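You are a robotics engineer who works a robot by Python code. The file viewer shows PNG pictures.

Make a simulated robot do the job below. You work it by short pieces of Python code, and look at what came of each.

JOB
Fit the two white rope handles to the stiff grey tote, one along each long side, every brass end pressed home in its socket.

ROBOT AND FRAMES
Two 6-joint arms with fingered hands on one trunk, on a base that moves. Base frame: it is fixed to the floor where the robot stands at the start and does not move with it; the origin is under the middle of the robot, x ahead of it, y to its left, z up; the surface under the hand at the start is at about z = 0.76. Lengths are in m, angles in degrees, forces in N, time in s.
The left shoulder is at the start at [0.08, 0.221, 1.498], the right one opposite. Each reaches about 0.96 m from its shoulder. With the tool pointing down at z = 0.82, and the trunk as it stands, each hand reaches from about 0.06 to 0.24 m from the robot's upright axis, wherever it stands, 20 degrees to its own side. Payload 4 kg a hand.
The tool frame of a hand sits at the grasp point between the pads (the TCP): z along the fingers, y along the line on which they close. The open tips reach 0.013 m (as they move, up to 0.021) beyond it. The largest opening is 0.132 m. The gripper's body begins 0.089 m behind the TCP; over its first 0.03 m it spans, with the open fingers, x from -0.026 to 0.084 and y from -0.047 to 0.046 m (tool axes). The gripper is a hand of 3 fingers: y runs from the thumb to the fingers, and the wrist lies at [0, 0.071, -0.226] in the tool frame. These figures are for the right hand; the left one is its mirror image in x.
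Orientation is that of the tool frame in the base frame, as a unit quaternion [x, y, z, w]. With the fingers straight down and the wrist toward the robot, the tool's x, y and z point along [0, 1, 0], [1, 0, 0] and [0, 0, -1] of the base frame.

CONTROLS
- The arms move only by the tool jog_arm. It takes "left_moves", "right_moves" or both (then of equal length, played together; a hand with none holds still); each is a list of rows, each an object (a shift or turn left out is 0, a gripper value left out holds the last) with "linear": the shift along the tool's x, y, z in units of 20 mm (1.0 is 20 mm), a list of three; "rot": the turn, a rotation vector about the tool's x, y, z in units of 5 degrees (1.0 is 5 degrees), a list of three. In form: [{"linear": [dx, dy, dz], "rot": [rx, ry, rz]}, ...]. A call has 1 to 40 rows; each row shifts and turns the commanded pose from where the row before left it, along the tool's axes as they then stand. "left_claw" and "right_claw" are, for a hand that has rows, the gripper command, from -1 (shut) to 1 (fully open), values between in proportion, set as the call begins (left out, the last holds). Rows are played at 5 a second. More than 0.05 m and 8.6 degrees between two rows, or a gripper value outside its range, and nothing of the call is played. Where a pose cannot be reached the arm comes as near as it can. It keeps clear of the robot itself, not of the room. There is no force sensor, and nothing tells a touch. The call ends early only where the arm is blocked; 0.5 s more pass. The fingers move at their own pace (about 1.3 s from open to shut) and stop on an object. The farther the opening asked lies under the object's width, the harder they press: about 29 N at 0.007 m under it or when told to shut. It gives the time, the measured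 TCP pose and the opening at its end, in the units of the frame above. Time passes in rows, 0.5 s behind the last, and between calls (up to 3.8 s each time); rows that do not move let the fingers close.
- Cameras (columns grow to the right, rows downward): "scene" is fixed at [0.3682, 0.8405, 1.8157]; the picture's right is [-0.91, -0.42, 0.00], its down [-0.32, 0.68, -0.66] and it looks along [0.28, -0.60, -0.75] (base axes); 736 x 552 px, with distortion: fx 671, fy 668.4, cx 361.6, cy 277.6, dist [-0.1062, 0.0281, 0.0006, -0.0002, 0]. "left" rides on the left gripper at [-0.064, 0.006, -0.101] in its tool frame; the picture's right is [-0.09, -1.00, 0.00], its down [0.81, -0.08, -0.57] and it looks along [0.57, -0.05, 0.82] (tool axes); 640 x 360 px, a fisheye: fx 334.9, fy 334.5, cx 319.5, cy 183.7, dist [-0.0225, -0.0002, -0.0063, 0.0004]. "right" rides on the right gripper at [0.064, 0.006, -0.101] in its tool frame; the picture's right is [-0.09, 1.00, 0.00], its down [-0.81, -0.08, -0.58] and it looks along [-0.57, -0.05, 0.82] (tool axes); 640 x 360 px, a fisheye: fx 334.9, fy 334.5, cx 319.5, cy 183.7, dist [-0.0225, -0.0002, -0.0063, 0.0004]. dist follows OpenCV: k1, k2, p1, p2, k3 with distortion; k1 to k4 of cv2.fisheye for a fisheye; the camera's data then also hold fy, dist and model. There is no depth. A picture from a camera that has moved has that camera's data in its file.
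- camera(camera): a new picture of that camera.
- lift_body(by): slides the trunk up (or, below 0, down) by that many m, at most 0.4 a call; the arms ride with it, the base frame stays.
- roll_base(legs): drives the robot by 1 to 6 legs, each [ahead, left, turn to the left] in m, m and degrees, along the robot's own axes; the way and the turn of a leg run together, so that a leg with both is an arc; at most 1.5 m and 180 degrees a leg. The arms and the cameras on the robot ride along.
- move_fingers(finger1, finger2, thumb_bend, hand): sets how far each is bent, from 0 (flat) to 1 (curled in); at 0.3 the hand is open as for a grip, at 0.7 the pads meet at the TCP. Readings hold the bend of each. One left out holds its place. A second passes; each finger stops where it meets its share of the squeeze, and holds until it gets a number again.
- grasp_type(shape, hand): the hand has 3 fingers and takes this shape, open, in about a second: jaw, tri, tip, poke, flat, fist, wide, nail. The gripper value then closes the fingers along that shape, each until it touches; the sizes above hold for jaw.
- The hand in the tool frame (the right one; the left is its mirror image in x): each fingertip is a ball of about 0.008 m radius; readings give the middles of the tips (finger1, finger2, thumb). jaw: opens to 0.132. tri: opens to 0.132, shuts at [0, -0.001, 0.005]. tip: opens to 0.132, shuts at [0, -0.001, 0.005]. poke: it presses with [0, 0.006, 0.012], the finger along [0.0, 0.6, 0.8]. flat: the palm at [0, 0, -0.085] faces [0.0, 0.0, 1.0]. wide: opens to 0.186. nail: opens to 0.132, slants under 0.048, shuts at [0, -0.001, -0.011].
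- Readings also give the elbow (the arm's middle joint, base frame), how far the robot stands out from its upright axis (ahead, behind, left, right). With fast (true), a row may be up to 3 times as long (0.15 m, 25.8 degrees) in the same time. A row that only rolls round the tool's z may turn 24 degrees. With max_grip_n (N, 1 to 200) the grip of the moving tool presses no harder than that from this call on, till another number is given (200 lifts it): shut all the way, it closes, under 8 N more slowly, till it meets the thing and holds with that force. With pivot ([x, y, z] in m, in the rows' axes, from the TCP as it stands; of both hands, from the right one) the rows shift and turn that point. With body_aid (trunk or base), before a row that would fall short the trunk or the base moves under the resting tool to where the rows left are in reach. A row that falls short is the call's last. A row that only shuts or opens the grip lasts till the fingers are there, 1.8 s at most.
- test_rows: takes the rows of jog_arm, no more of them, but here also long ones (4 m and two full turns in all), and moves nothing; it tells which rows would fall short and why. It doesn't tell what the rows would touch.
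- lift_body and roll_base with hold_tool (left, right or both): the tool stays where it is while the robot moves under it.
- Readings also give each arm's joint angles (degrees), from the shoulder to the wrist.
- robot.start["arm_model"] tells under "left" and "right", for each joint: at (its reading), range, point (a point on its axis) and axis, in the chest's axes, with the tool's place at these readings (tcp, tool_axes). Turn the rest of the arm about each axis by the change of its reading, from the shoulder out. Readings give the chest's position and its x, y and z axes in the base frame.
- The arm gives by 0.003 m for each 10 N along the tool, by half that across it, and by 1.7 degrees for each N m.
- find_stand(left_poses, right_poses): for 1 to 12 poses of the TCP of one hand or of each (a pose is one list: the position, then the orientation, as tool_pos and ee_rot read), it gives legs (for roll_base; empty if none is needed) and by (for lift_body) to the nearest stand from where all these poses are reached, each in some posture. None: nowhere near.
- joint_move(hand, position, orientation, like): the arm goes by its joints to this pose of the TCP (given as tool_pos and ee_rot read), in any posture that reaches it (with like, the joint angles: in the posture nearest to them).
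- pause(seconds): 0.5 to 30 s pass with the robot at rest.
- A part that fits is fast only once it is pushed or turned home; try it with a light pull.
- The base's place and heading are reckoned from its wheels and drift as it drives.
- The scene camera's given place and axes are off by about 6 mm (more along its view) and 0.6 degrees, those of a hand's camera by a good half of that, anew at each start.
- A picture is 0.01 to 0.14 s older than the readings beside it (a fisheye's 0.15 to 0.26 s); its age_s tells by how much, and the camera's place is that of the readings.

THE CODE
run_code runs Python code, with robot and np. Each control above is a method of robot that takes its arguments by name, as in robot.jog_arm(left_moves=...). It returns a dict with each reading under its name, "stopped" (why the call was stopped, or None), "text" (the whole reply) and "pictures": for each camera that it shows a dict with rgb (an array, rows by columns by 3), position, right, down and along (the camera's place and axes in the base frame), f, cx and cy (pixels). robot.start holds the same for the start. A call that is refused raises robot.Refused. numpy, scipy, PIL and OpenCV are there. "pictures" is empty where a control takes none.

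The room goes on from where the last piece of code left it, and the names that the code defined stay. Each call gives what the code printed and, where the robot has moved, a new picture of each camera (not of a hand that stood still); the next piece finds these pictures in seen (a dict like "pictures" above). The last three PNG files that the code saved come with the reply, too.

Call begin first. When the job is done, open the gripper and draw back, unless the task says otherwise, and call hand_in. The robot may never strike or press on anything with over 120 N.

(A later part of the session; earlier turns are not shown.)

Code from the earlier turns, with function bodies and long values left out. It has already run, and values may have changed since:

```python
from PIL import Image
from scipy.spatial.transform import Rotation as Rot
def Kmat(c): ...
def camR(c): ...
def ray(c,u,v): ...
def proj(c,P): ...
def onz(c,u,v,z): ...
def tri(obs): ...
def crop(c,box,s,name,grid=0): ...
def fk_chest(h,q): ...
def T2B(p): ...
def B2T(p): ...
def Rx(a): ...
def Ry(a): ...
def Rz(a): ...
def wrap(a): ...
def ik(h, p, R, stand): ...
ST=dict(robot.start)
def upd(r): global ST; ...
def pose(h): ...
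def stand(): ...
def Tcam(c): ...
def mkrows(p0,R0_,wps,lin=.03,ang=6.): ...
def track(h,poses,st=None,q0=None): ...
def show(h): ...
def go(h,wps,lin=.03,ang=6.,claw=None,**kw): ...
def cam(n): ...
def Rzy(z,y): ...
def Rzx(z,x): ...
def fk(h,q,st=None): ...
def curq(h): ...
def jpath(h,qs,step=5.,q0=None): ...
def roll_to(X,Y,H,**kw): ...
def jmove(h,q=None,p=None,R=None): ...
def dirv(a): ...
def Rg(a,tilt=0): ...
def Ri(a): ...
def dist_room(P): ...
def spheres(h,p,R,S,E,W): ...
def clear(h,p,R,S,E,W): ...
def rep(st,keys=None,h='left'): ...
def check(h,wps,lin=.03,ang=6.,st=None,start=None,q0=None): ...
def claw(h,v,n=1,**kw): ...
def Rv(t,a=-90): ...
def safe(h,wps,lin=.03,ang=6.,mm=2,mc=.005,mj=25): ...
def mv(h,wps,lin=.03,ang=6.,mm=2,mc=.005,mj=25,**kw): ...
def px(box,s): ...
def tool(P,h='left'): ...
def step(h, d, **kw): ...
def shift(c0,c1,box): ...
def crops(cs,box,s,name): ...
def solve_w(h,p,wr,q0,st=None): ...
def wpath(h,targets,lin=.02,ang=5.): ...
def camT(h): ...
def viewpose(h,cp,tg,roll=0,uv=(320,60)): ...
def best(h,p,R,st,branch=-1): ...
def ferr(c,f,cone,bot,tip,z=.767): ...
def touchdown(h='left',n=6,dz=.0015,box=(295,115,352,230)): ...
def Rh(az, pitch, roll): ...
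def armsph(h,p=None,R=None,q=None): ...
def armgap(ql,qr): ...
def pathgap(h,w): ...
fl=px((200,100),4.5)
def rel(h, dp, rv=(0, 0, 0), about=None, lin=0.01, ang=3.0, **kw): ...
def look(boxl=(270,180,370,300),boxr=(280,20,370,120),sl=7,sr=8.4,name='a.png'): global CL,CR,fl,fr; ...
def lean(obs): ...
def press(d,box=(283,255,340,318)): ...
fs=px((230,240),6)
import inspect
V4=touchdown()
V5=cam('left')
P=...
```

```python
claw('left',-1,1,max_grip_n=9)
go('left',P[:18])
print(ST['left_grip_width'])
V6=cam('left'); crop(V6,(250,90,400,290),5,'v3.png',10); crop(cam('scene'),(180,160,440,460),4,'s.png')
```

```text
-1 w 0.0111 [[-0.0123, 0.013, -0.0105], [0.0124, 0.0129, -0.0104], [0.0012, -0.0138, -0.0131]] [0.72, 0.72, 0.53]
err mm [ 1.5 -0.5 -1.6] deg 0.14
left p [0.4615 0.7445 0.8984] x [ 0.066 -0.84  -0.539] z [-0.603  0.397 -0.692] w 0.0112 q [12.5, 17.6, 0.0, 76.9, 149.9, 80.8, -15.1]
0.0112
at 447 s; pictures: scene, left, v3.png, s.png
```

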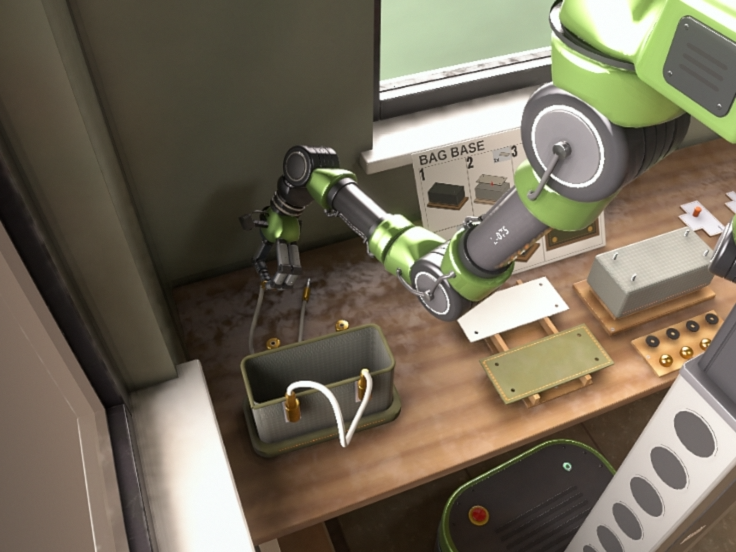

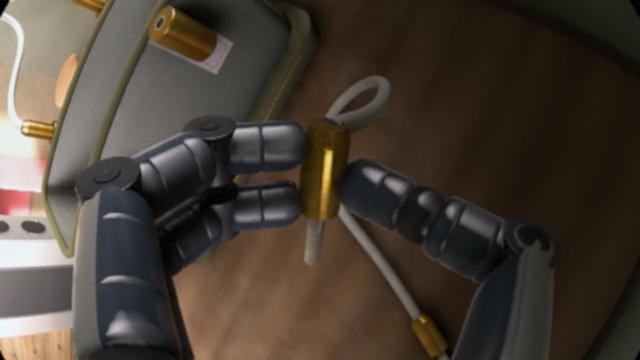

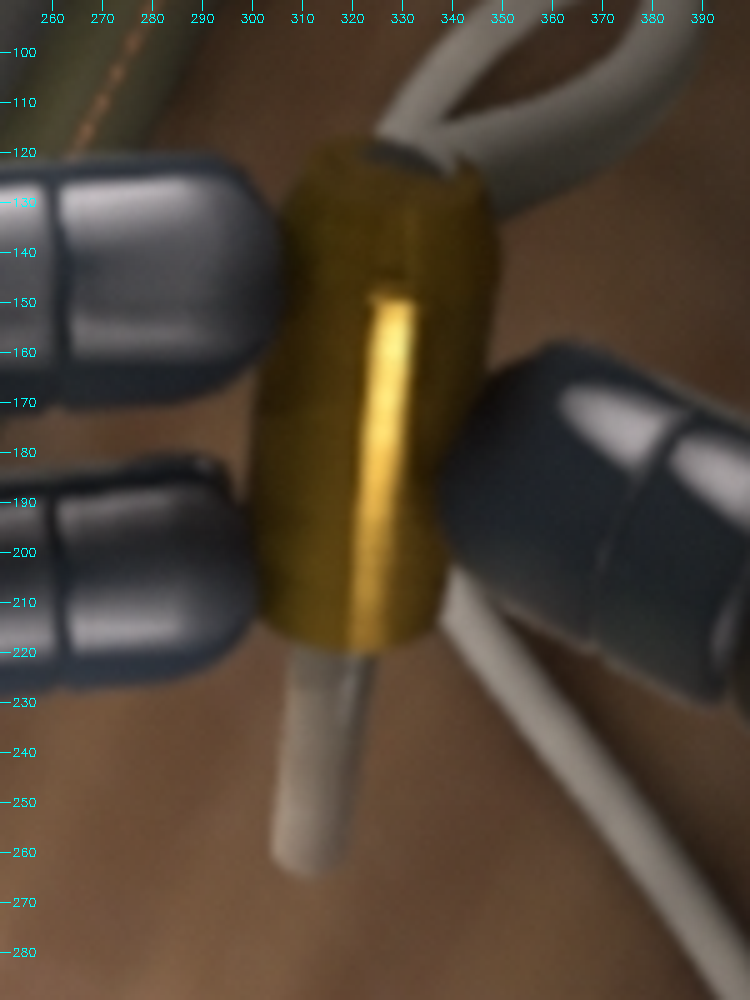

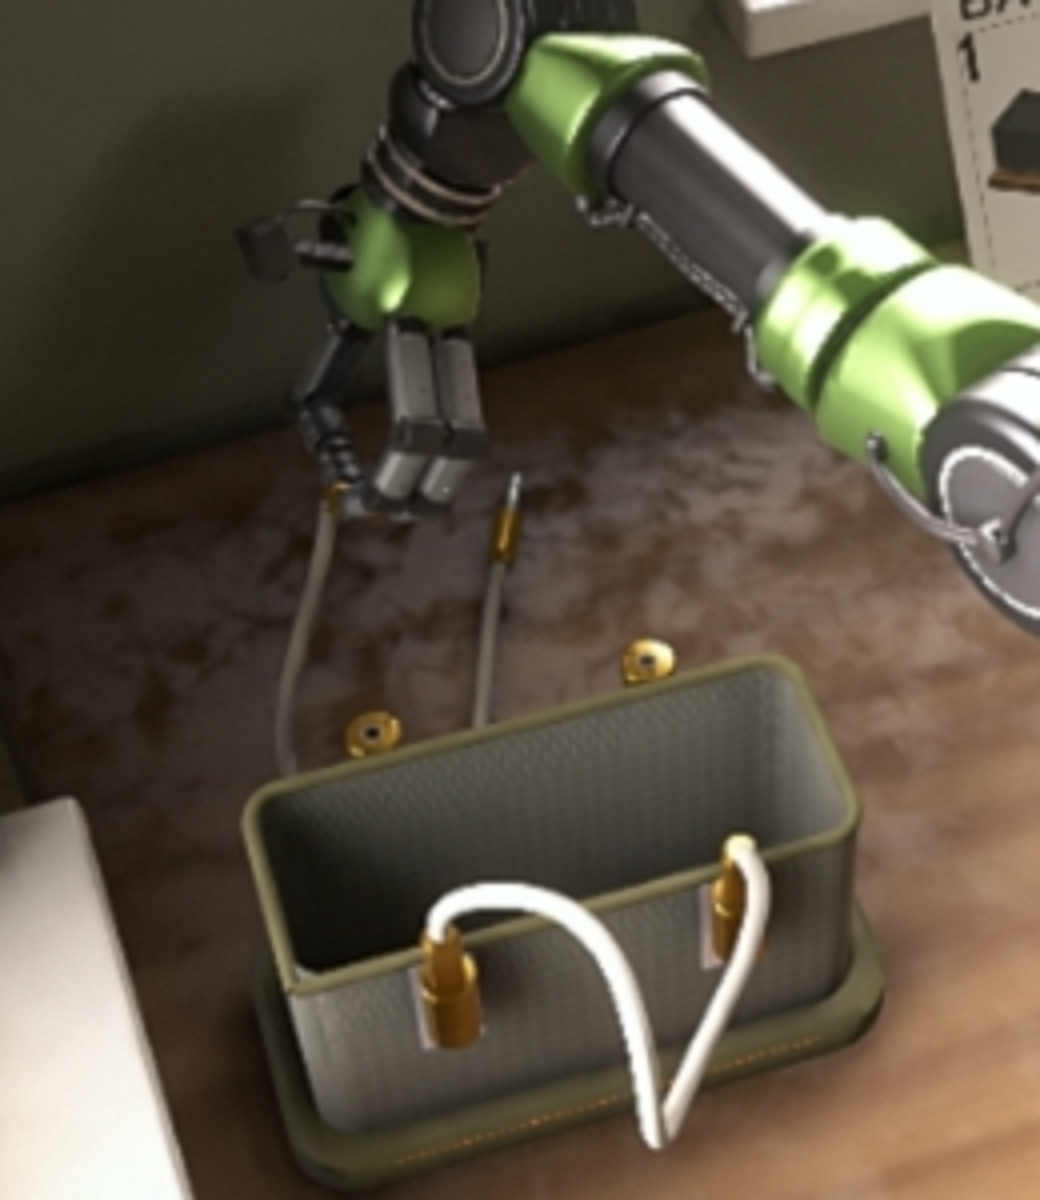

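```python
go('left',P[18:])
print(ST['left_grip_width'])
upd(robot.pause(seconds=.5))
V6=cam('left'); S6=cam('scene'); crop(V6,(240,90,420,340),5,'v3.png',10); crop(S6,(220,240,400,400),6,'s.png',10)
```

```text
err mm [-3.1 -0.2  0. ] deg 0.25
left p [0.3569 0.7518 0.978 ] x [-0.001 -0.003 -1.   ] z [-0.764  0.645 -0.001] w 0.0112 q [5.2, 8.2, 0.0, 71.1, 89.7, 88.0, 10.8]
0.0112
at 452 s; pictures: scene, left, v3.png, s.png
```

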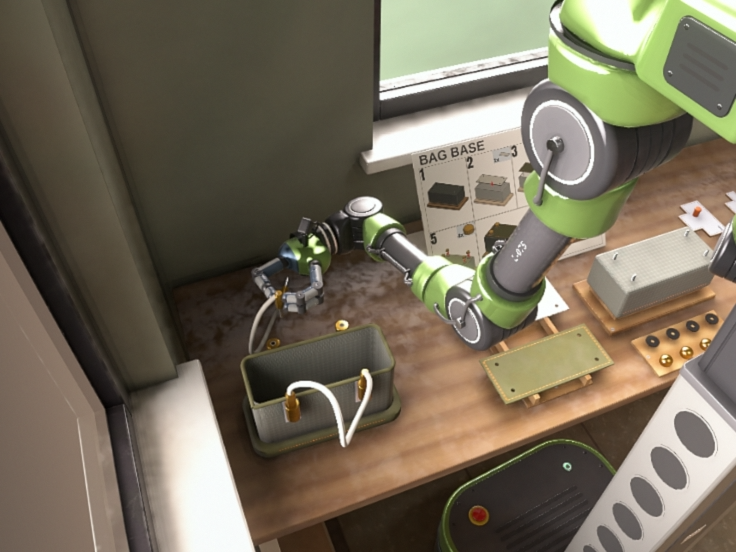

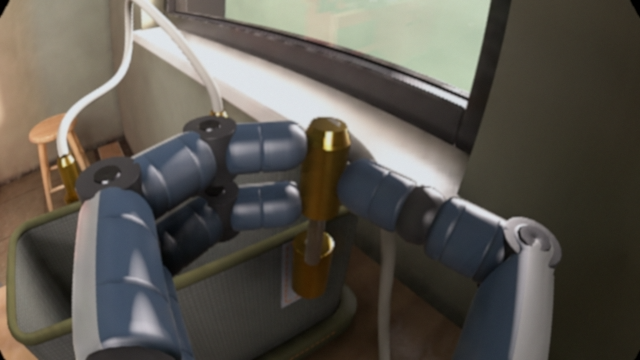

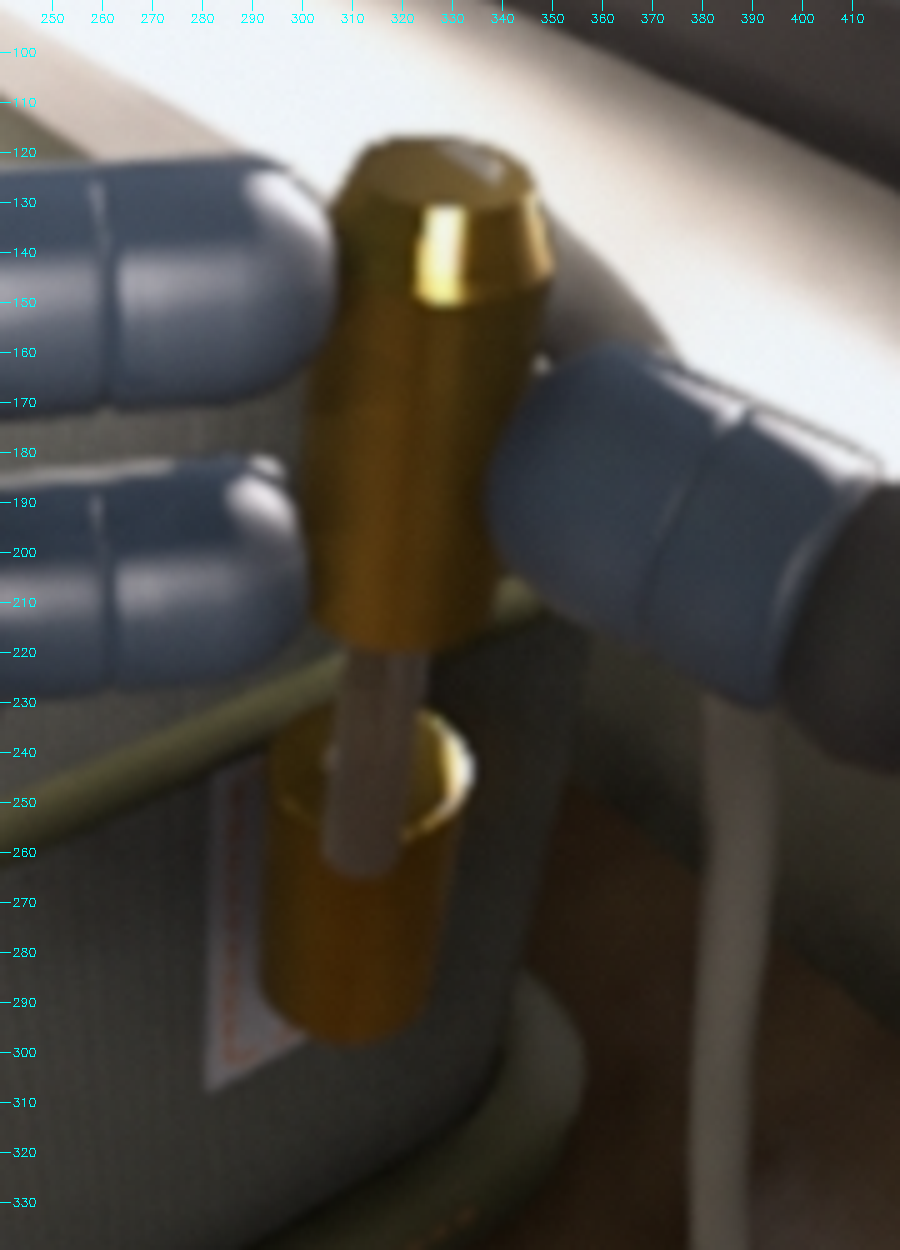

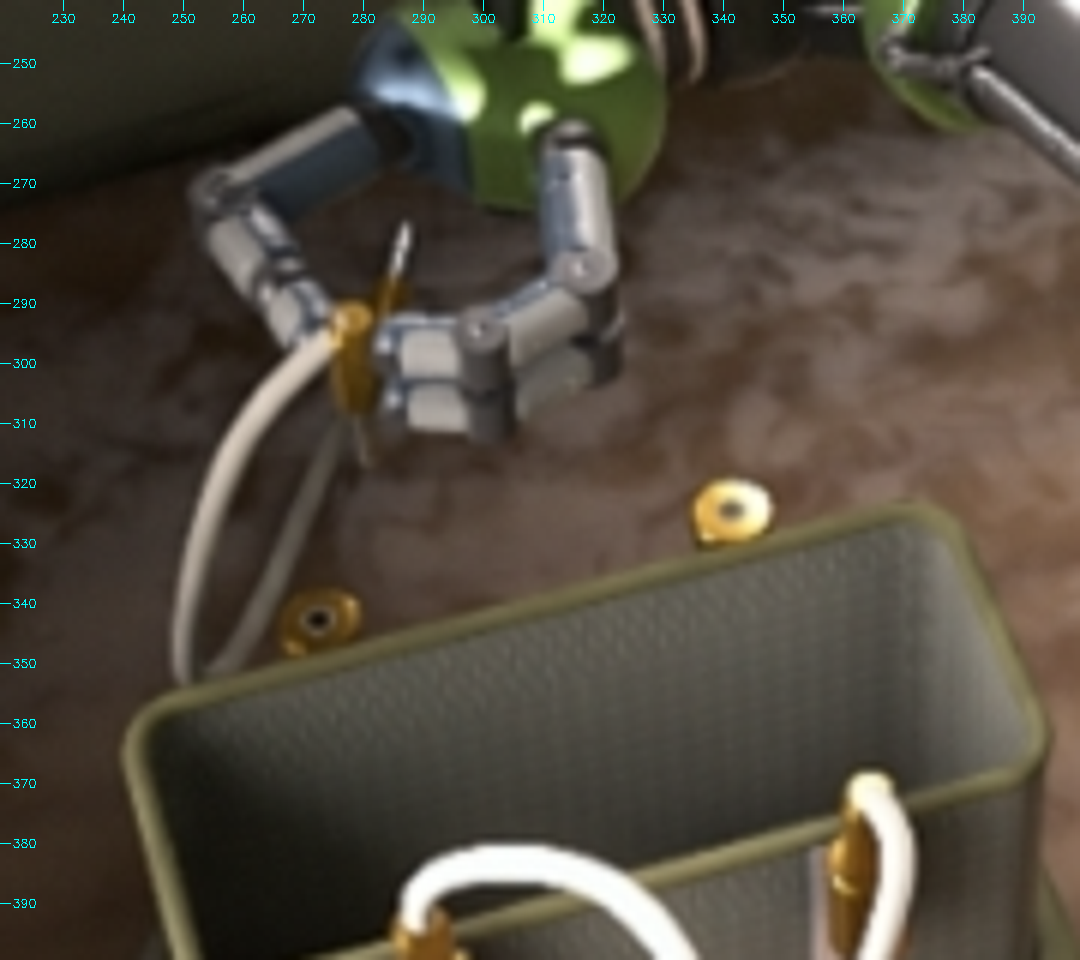

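```python
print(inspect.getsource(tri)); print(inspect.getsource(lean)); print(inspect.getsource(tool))
tip=tri([(V6,311.8,261),(S6,280.6,317.2)]); top=tri([(V6,329,123.5),(S6,277.8,292.5)]); hole=tri([(V6,313.7,244.3),(S6,272.6,342.7)])
print(tip,top,hole); print('len',np.linalg.norm(tip-top),'dir',(tip-top)/np.linalg.norm(tip-top))
print('hole left only',onz(V6,313.7,244.3,.9137))
print(tool(tip),tool(top))
crop(S6,(262,283,302,353),16,'s.png',5)
```

```text
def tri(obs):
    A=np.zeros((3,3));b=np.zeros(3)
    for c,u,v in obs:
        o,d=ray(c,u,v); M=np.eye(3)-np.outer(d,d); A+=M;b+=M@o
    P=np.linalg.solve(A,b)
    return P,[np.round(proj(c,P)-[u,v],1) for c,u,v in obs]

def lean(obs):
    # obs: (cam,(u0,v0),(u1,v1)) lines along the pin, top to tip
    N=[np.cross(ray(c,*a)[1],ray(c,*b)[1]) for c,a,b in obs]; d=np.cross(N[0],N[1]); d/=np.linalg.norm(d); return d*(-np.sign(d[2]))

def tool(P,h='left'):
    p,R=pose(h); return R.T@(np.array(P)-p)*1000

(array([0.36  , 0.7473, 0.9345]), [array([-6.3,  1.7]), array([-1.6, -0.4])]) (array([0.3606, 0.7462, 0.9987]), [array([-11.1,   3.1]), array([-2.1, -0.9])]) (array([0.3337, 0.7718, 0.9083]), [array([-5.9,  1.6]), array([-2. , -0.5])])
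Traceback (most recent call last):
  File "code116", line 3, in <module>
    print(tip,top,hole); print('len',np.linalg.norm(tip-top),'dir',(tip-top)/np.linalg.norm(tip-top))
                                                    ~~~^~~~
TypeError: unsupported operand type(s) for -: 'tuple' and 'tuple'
at 452 s; pictures: none, as the robot has not moved
```

```python
hole=onz(V6,313.7,244.3,.9137); print('hole',hole)
print({k:(v if k!='rgb' else 0) for k,v in S6.items()})
def anchor(S,P,u,v):
    o,d=ray(S,u,v); P=np.array(P); off=(P-o)-d*((P-o)@d); S2=dict(S); S2['position']=np.array(S['position'])+off; print('off mm',np.round(off*1000,1)); return S2
Sa=anchor(S6,hole,272.6,342.7)
tip,e1=tri([(V6,311.8,261),(Sa,280.6,317.2)]); top,e2=tri([(V6,329,123.5),(Sa,277.8,292.5)])
print(tip,e1,top,e2); print('len',np.linalg.norm(tip-top),'dir',(tip-top)/np.linalg.norm(tip-top))
print(tool(tip),tool(top))
crop(S6,(262,283,302,353),16,'s.png',5)
```

```text
hole [0.3385 0.7716 0.9137]
{'position': array([-0.3265,  0.8576,  1.8157]), 'right': array([-0.3504, -0.9367,  0.    ]), 'down': array([-0.706 ,  0.2641, -0.6571]), 'along': array([ 0.6155, -0.2302, -0.7538]), 'f': 671.0, 'cx': 361.6, 'cy': 277.6, 'fy': 668.4, 'dist': array([-0.1062,  0.0281,  0.0006, -0.0002,  0.    ]), 'model': 'radial', 'age_s': 0.092, 'rgb': 0}
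off mm [7.3 2.6 5.1]
[0.3646 0.7472 0.9401] [array([ 1.4, -0.3]), array([0.4, 0.1])] [0.3661 0.7458 1.0022] [array([ 0.7, -0.2]), array([0.1, 0.1])]
len 0.06206996983994541 dir [-0.0245  0.0214 -0.9995]
[37.9584 -1.5476 -8.8697] [-24.0807  -1.3266 -10.8175]
at 452 s; pictures: s.png
```

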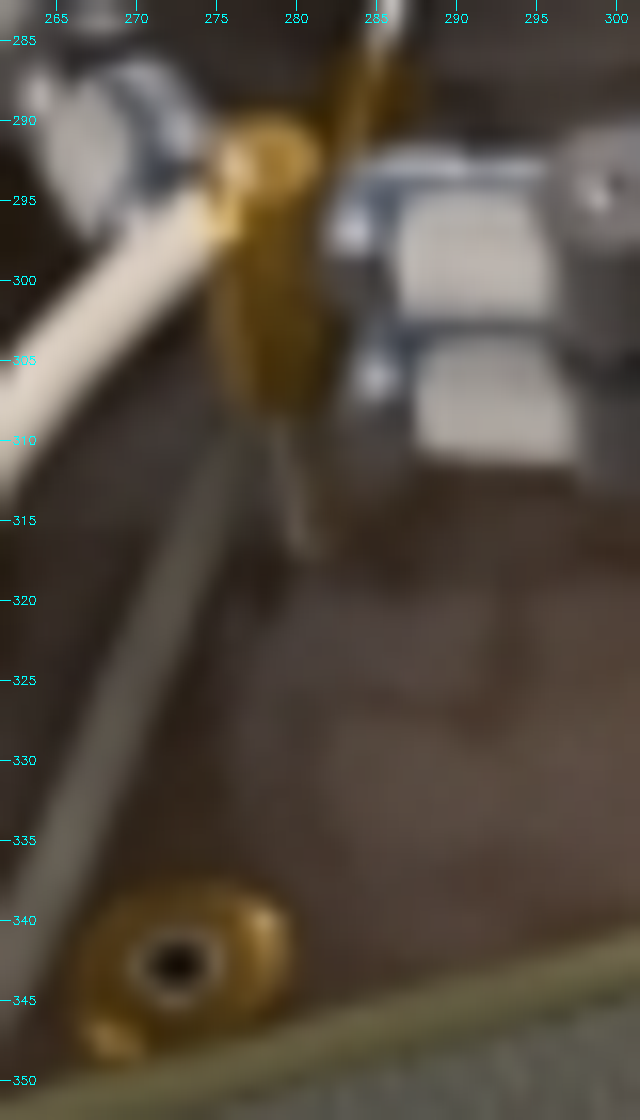

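```python
p,R=pose('left'); tipT=R.T@(tip-p); topT=R.T@(top-p)
Q=Rot.from_rotvec(np.radians([-1.2,-1.4,0])).as_matrix(); Rn=Q@R
pn=hole+[0,0,.009]-Rn@tipT; print(pn)
safe('left',[(pn,Rn),(pn-[0,0,.04],Rn)])
mv('left',[(pn+[0,0,.008],Rn),(pn,Rn)],lin=.01)
def look2(boxl=(270,200,360,310),boxs=(255,305,295,355),sl=8,ss=17.6,name='a.png'):
    global CL,CS,fl,fs
    upd(robot.pause(seconds=.5)); CL=cam('left'); CS=cam('scene'); fl=px(boxl,sl); fs0=px(boxs,ss)
    a=np.array(Image.fromarray(CL['rgb']).crop(boxl).resize((int((boxl[2]-boxl[0])*sl),int((boxl[3]-boxl[1])*sl)),Image.BICUBIC))
    b=np.array(Image.fromarray(CS['rgb']).crop(boxs).resize((int((boxs[2]-boxs[0])*ss),int((boxs[3]-boxs[1])*ss)),Image.BICUBIC))
    g=lambda x:(255*(x/255.)**.65).astype(np.uint8)
    a=g(a);b=g(b)
    H=max(a.shape[0],b.shape[0]); pad=lambda x:np.pad(x,((0,H-x.shape[0]),(0,0),(0,0)))
    Image.fromarray(np.hstack([pad(a),pad(b)])).save(name); off=a.shape[1]; fs=lambda X,Y:fs0(X-off,Y)
look2(); print(ST['left_grip_width'])
```

```text
[0.3299 0.777  0.9604]
ok rows 4 margin 29.8 jump 5.8 (0.043, 'fore-tote') end q [10.  9.  0. 60. 89. 83. 22.]
ok rows 5 margin 28.7 jump 1.9 (0.06, 'fore-tote') end q [10.  6.  0. 71. 90. 83. 14.]
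err mm [ 1.3 -0.2 -0.5] deg 0.41
left p [0.3312 0.7768 0.9599] x [ 0.028 -0.02  -0.999] z [-0.766  0.642 -0.034] w 0.0111 q [9.5, 5.5, 0.0, 72.5, 90.1, 83.5, 13.2]
0.0111
at 456 s; pictures: scene, left, a.png
```

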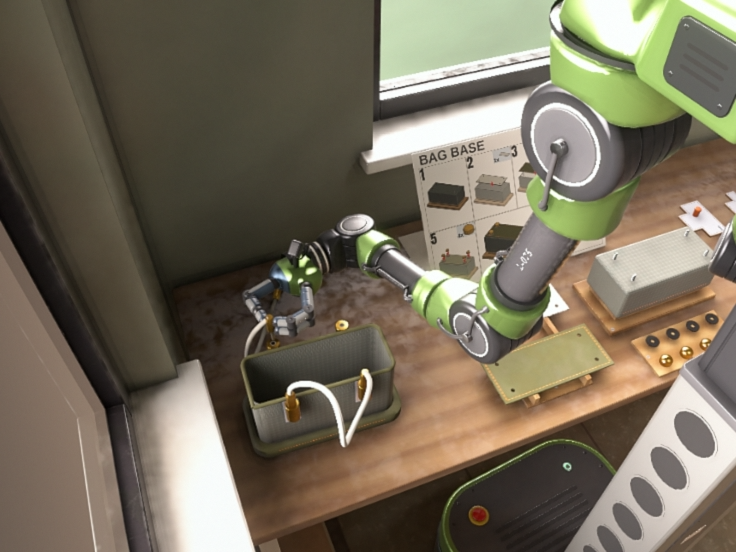

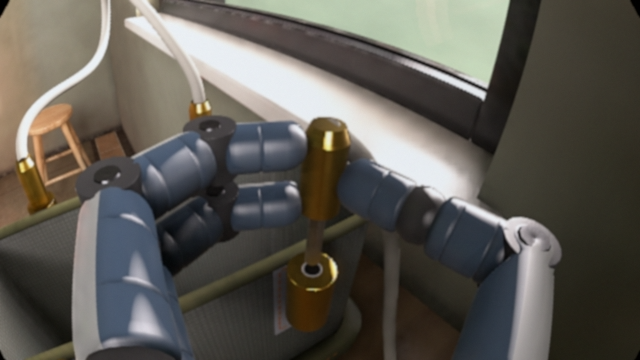

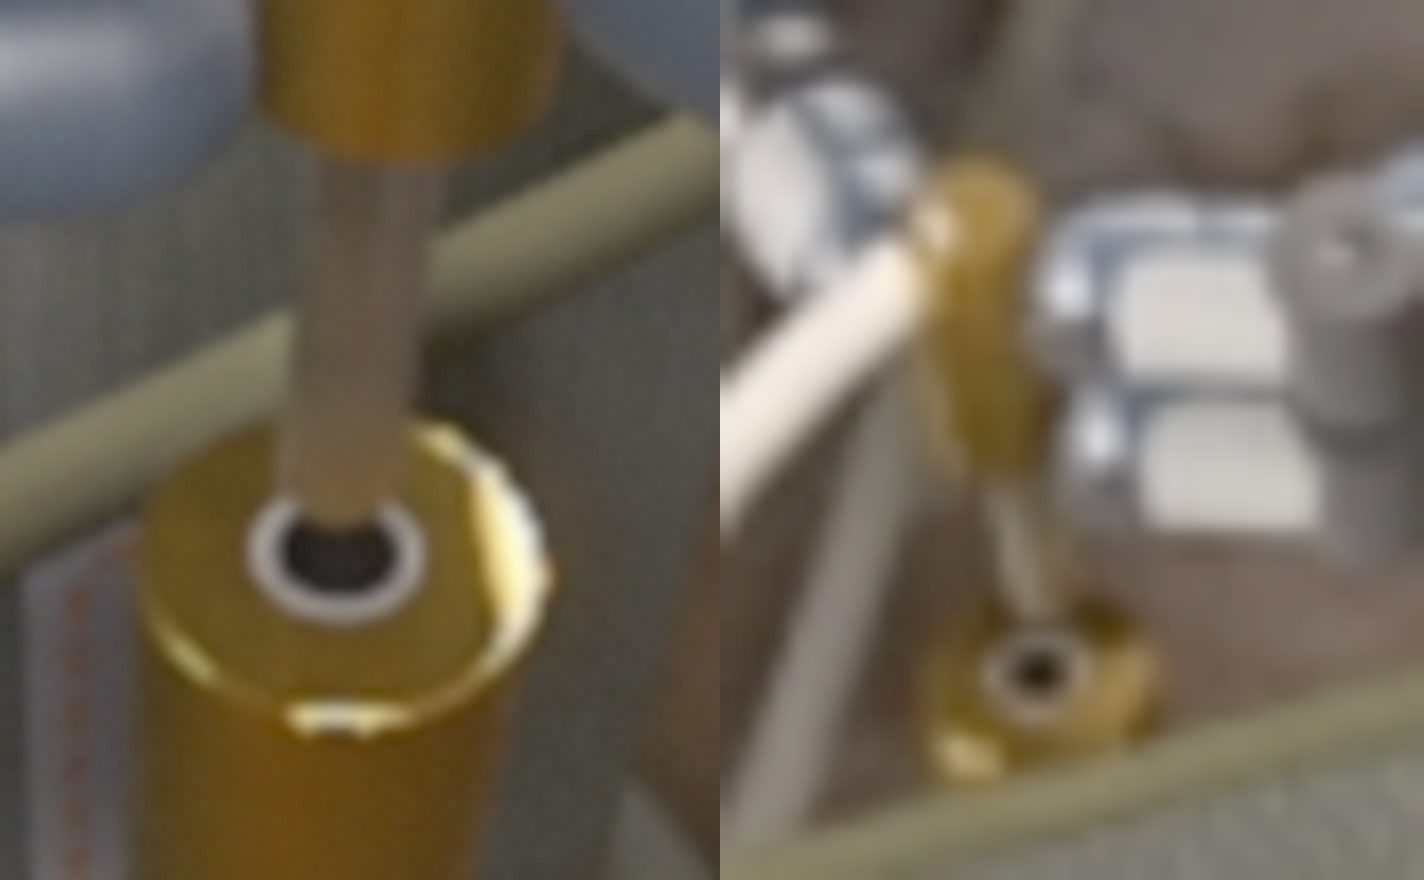

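```python
def offs(lh,lt,sh,st,z=.9137):
    H=onz(CL,*fl(*lh),z); Sa=anchor(CS,H,*fs(*sh)); T,e=tri([(CL,*fl(*lt)),(Sa,*fs(*st))])
    print('hole',H,'tip',T,e,'tip-hole mm',np.round((T-H)*1000,1),'tool',tool(T)); return H,T,Sa
H,T,Sa=offs((337,552),(335,490),(1037,675),(1030,595))
tp,e=tri([(CL,329,123.5),(Sa,*fs(982,205))]); print(tp,e,(T-tp)/np.linalg.norm(T-tp),np.linalg.norm(T-tp))
for dz in (0,.003,.006,.009,.012): print(dz,proj(CL,H+[0,0,dz]),proj(Sa,H+[0,0,dz]))
print(fl(335,490),fs(1030,595))
```

```text
off mm [6.4 2.8 4.4]
hole [0.3368 0.772  0.9137] tip [0.3389 0.7703 0.9227] [array([ 2. , -0.5]), array([0.5, 0.1])] tip-hole mm [ 2.1 -1.7  9. ] tool [ 39.0097   0.3408 -10.3263]
[0.3383 0.7698 0.9835] [array([-1.5,  0.4]), array([-0.3, -0.1])] [ 0.0102  0.0083 -0.9999] 0.060883439426232845
0 [311.6841 268.5346] [272.5478 342.8929]
0.003 [312.2141 264.2233] [272.3637 341.8392]
0.006 [312.7616 259.7673] [272.1788 340.7812]
0.009 [313.3272 255.1608] [271.9932 339.7187]
0.012 [313.9116 250.3981] [271.8069 338.6518]
(311.4375, 260.8125) (272.14204545454544, 338.33522727272725)
at 456 s; pictures: none, as the robot has not moved
```

```python
step('left',[-.0018,.0016,-.0045],lin=.003); look2()
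```

```text
moved [-0.1 -0.6 -5.5] now [0.3301 0.7774 0.9558] rot [0. 0. 0.] w 0.0111 [[-0.0123, 0.013, -0.0105], [0.0124, 0.0129, -0.0104], [-0.0005, -0.0133, -0.0131]]
at 457 s; pictures: scene, left, a.png
```

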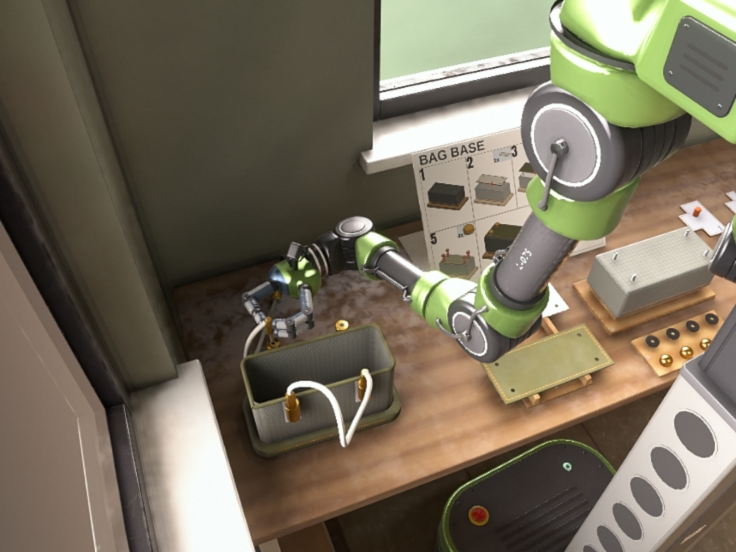

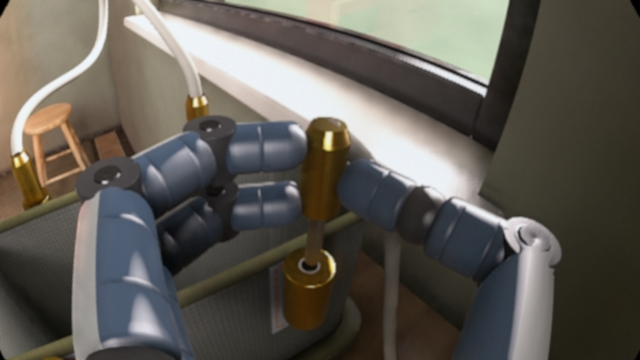

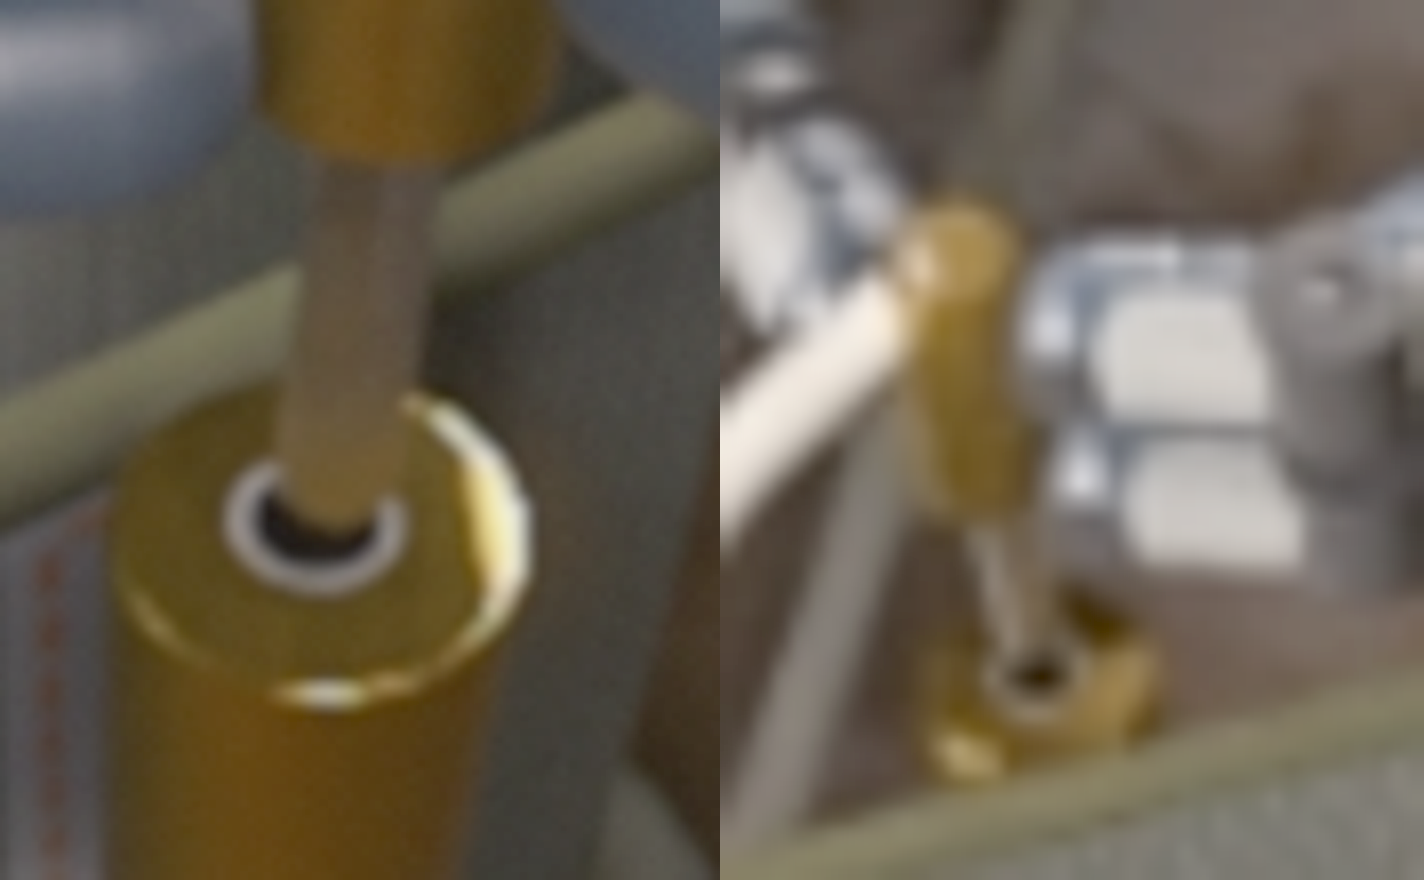

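```python
H,T,Sa=offs((316,520),(338,490),(1037,675),(1022,628))
for dz in (0,.002,.004,.006): print(dz,proj(CL,H+[0,0,dz]),proj(Sa,H+[0,0,dz]))
print(fl(338,490),fs(1022,628)); print(pose('left'))
for z in (.916,.917,.918,.919): print(z,np.round((onz(CL,*fl(338,490),z)-H)*1000,1),np.round((onz(Sa,*fs(1022,628),z)-H)*1000,1))
```

```text
off mm [6.4 3.2 4.3]
hole [0.3368 0.7724 0.9137] tip [0.3388 0.7724 0.9184] [array([ 1. , -0.3]), array([0.3, 0.1])] tip-hole mm [ 2.  -0.1  4.7] tool [37.6839 -1.6951 -8.7488]
0 [309.0428 264.5579] [272.5478 342.8929]
0.002 [309.3808 261.5864] [272.4251 342.1909]
0.004 [309.7265 258.5483] [272.3021 341.487 ]
0.006 [310.08   255.4418] [272.1788 340.7812]
(311.8125, 260.8125) (271.6875, 340.21022727272725)
(array([0.33  , 0.7774, 0.9558]), array([[ 0.0277, -0.6427, -0.7656],
       [-0.0201, -0.7661,  0.6424],
       [-0.9994, -0.0024, -0.0341]]))
0.916 [0.4 0.9 2.3] [4.1 0.1 2.3]
0.917 [1.  0.3 3.3] [3.3 0.2 3.3]
0.918 [ 1.6 -0.2  4.3] [2.6 0.3 4.3]
0.919 [ 2.2 -0.8  5.3] [1.9 0.4 5.3]
at 457 s; pictures: none, as the robot has not moved
```

```python
step('left',[-.0012,-.0002,-.0025],lin=.003); look2()
```

```text
moved [-1.6  0.8 -3.4] now [0.3284 0.7782 0.9524] rot [0. 0. 0.] w 0.0111 [[-0.0123, 0.013, -0.0105], [0.0124, 0.0129, -0.0104], [-0.0005, -0.0133, -0.0131]]
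at 458 s; pictures: scene, a.png
```

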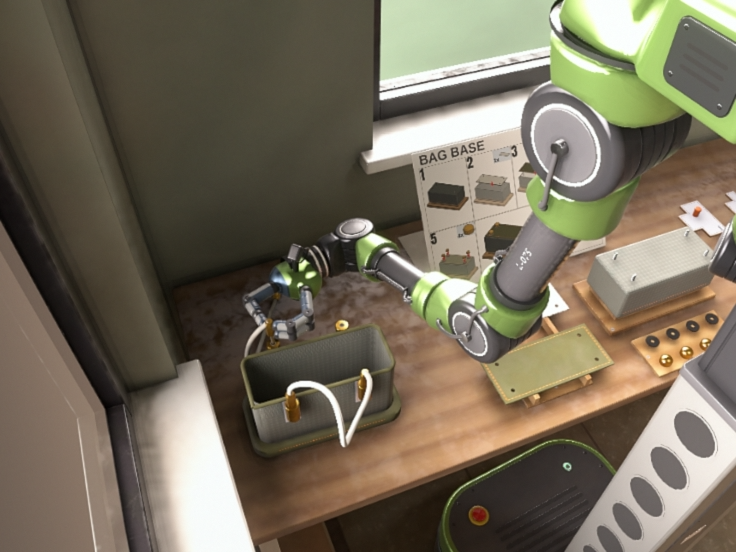

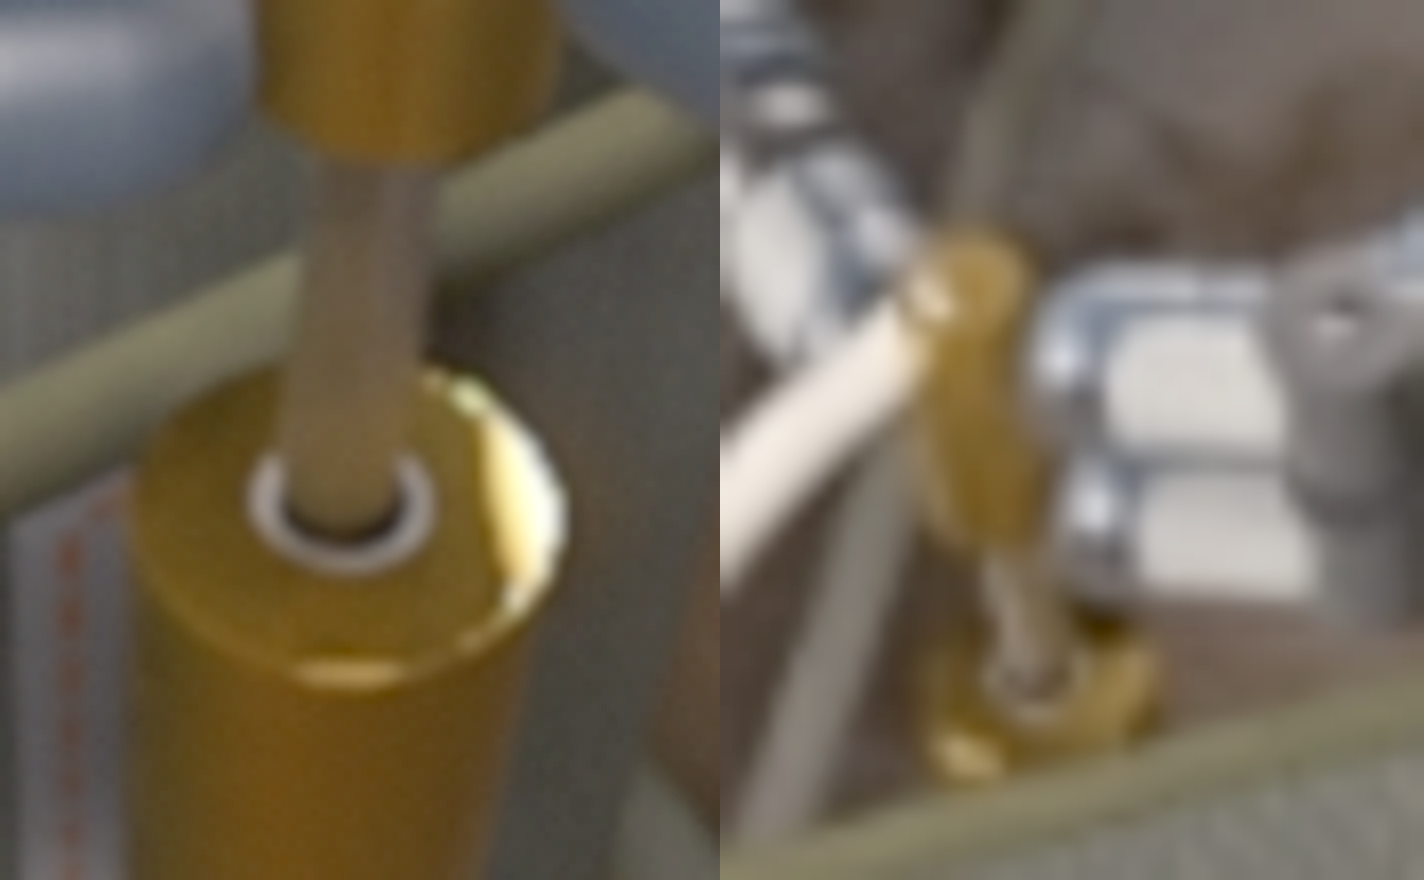

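```python
def press2(d,box=(283,262,340,325),dxy=(0,0)):
    C0=CL;S0=CS; rel('left',[dxy[0],dxy[1],-d],lin=.0015); look2((270,110,370,300),(255,305,295,355),4.5,17)
    print('  ferrule in hand',shift(C0,CL,(305,125,350,200)),'socket',shift(C0,CL,box),'tote(scene)',shift(S0,CS,(236,360,400,462)),'z',pose('left')[0][2],ST['left_grip_width'])
press2(.003); press2(.004)
```

```text
moved [-1.3 -0.2 -1.5] now [0.3271 0.778  0.951 ] w 0.0111
  ferrule in hand [ 0.01 -0.02  1.  ] socket [ 1.35 -1.34  0.98] tote(scene) [0. 0. 1.] z 0.951 0.0111
moved [ 0.7 -1.  -3.4] now [0.328  0.7771 0.9476] w 0.011
  ferrule in hand [-0.16 -0.31  0.99] socket [-0.01 -6.76  0.98] tote(scene) [-0.  0.  1.] z 0.9476 0.011
at 461 s; pictures: scene, left, a.png
```

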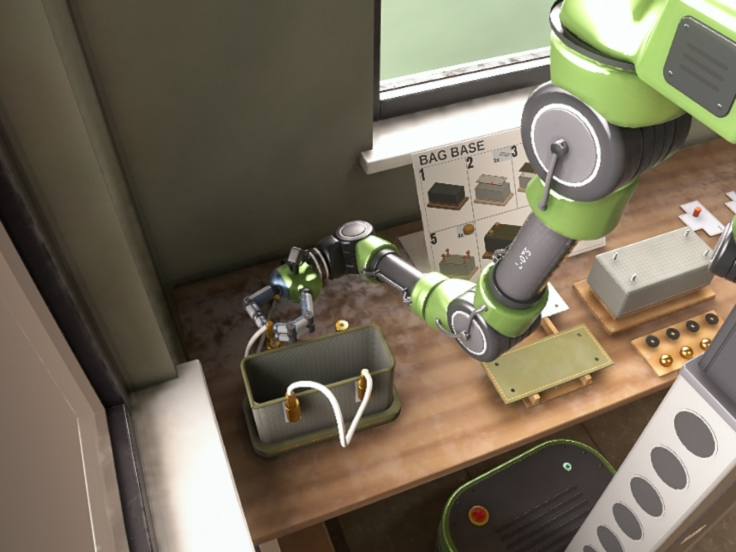

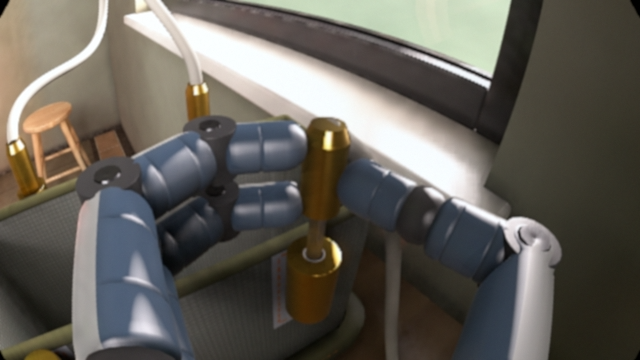

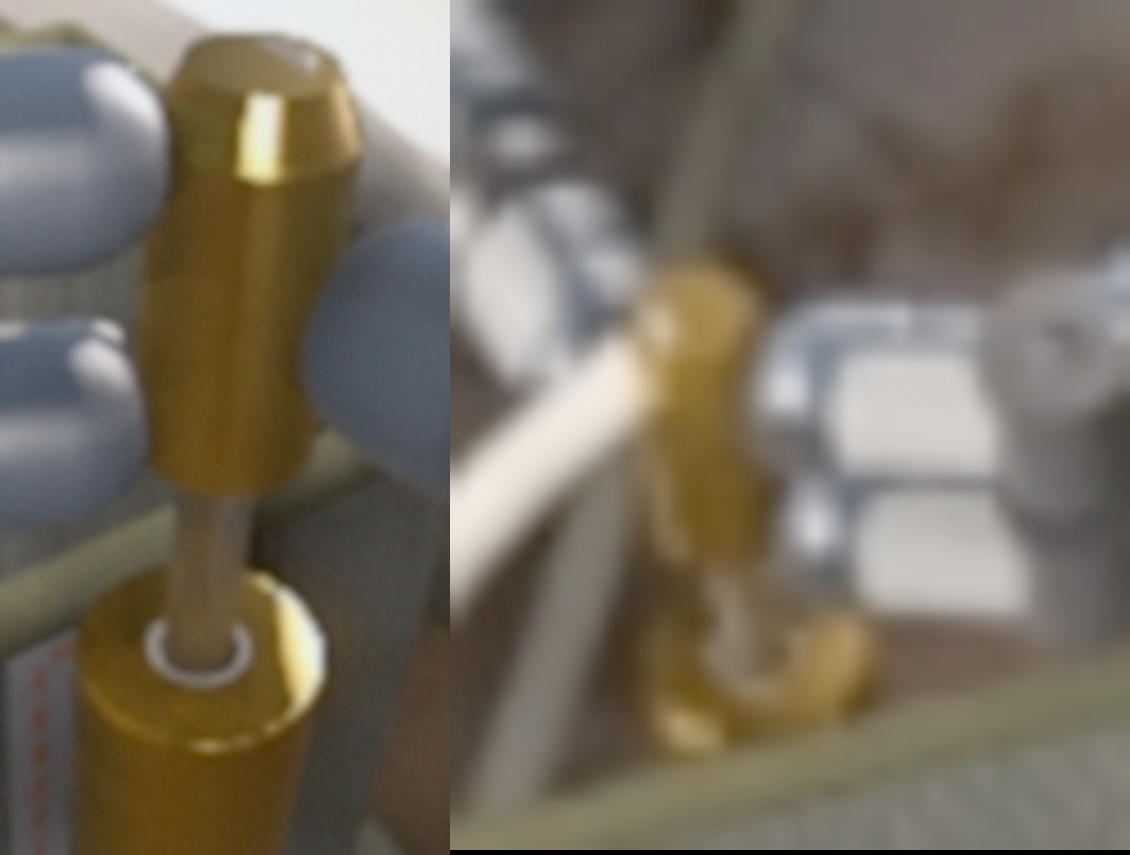

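```python
claw('left',-1,1,max_grip_n=12); press2(.006,box=(283,255,340,320))
claw('left',-1,1,max_grip_n=18); press2(.004,box=(283,250,340,315)); press2(.004,box=(283,245,340,310))
```

```text
-1 w 0.0106 [[-0.0123, 0.013, -0.0105], [0.0124, 0.0129, -0.0104], [-0.0005, -0.0133, -0.0131]] [0.72, 0.72, 0.54]
moved [-0.1 -0.3 -5.5] now [0.328  0.7769 0.9421] w 0.0101
  ferrule in hand [ 0.35 -1.05  0.99] socket [ 0.62 -8.31  0.96] tote(scene) [0. 0. 1.] z 0.9419 0.0101
-1 w 0.0098 [[-0.0118, 0.0141, -0.0107], [0.0124, 0.0129, -0.0104], [-0.0005, -0.0133, -0.0131]] [0.72, 0.72, 0.54]
moved [ 0.1  1.1 -2.8] now [0.3282 0.778  0.939 ] w 0.0098
  ferrule in hand [-0.83 -1.04  0.99] socket [ 1.67 -7.16  0.96] tote(scene) [0. 0. 1.] z 0.9388 0.0098
moved [-0.1 -0.4 -3.9] now [0.3279 0.7776 0.9349] w 0.0098
  ferrule in hand [0.36 0.05 0.99] socket [ 0.04 -6.56  0.93] tote(scene) [-0. -0.  1.] z 0.9348 0.0098
at 467 s; pictures: scene, left, a.png
```

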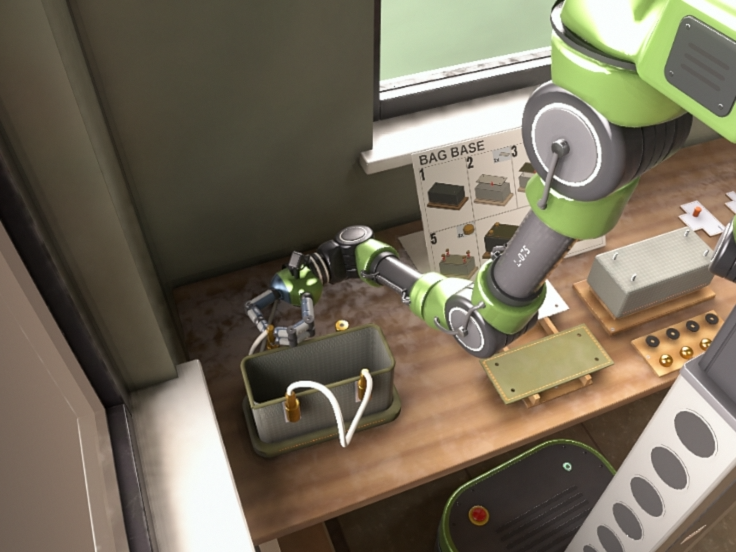

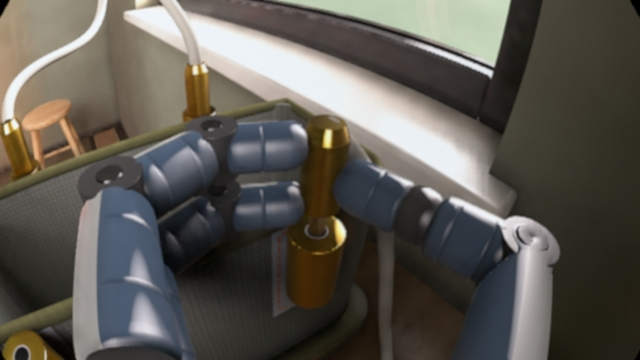

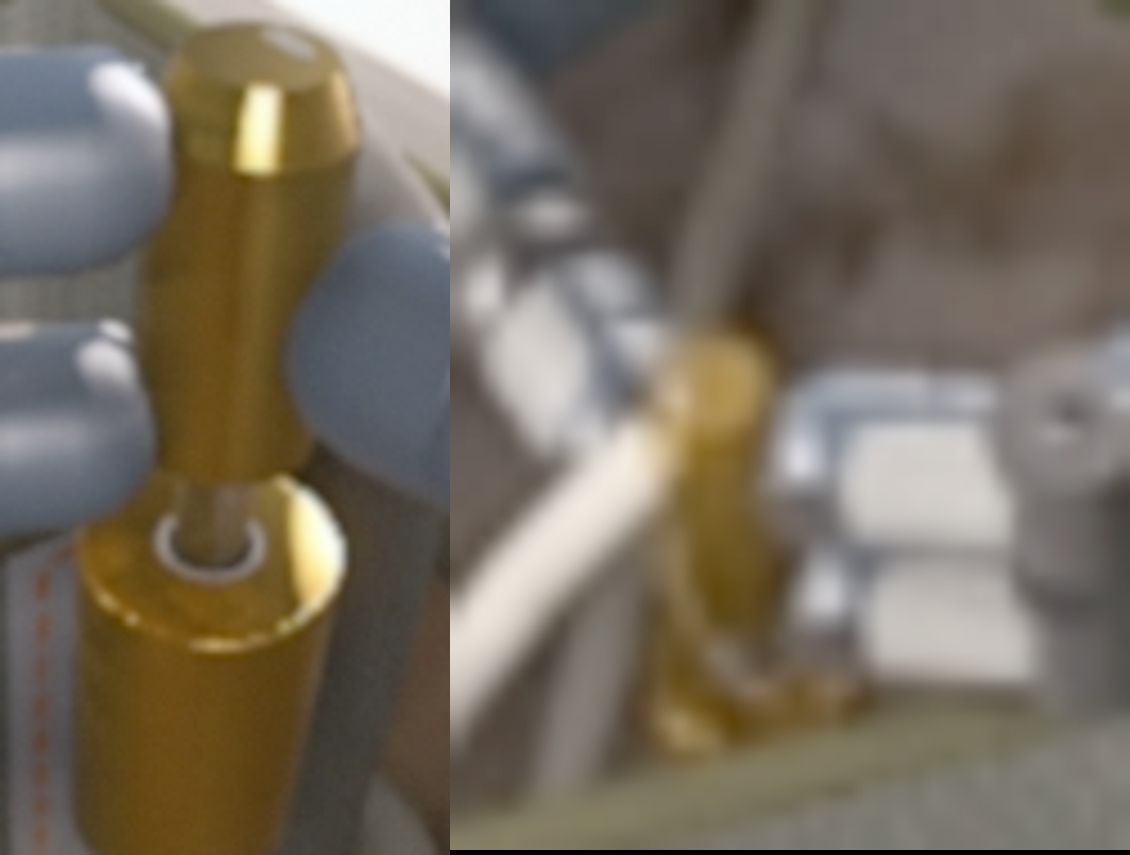

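```python
p,R=pose('left'); ax=np.array([H[0],H[1],p[2]])
for a in (5,10,15,20,25):
    Q=Rot.from_euler('z',a,degrees=True).as_matrix(); pp=ax+Q@(p-ax)
    safe('left',[(pp+[0,0,.009],Q@R),(pp+[0,0,-.01],Q@R)])
print(robot.start['arm_model']['left'])
crop(CS,(235,300,335,380),11,'s.png',10)
```

```text
ok rows 2 margin 28.1 jump 5.6 (0.046, 'fore-tote') end q [11. 12.  0. 58. 90. 87. 22.]
ok rows 3 margin 24.2 jump 6.1 (0.052, 'fore-tote') end q [12. 15.  0. 53. 92. 91. 24.]
ok rows 4 margin 20.5 jump 6.8 (0.052, 'fore-tote') end q [13. 19.  0. 47. 93. 94. 26.]
ok rows 5 margin 17.1 jump 8.0 (0.051, 'fore-tote') end q [14. 24.  0. 40. 95. 97. 28.]
ok rows 6 margin 13.9 jump 10.3 (0.051, 'fore-tote') end q [ 15.  29.   0.  31.  98. 100.  33.]
{'at': [0.0, 36.61, 0.0, 56.79, 0.0, -104.58, 0.0], 'range': [[-107.0, 107.0], [-66.0, 124.0], [0.0, 0.0], [2.0, 147.0], [-164.0, 164.0], [-115.0, 115.0], [-172.0, 172.0]], 'point': [[0.0736, 0.2199, 0.1042], [0.074, 0.2199, 0.0006], [0.1415, 0.22, -0.0895], [0.3292, 0.2201, -0.2768], [0.4408, 0.2201, -0.3078], [0.6729, 0.2201, -0.2931], [0.6596, 0.2201, -0.3618]], 'axis': [[-0.004, -0.0006, 1.0], [0.0, -1.0, -0.0006], [0.0, 0.0, 0.0], [0.0, -1.0, -0.0006], [-0.998, 0.0001, -0.0632], [0.0, -1.0, -0.0007], [0.1901, -0.0007, 0.9818]], 'slides': [False, False, False, False, False, False, False], 'tcp': [0.7206, 0.2202, -0.5246], 'tool_axes': [[0.0, 1.0, 0.0007], [0.8743, -0.0004, 0.4855], [0.4855, 0.0006, -0.8743]]}
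at 467 s; pictures: s.png
```

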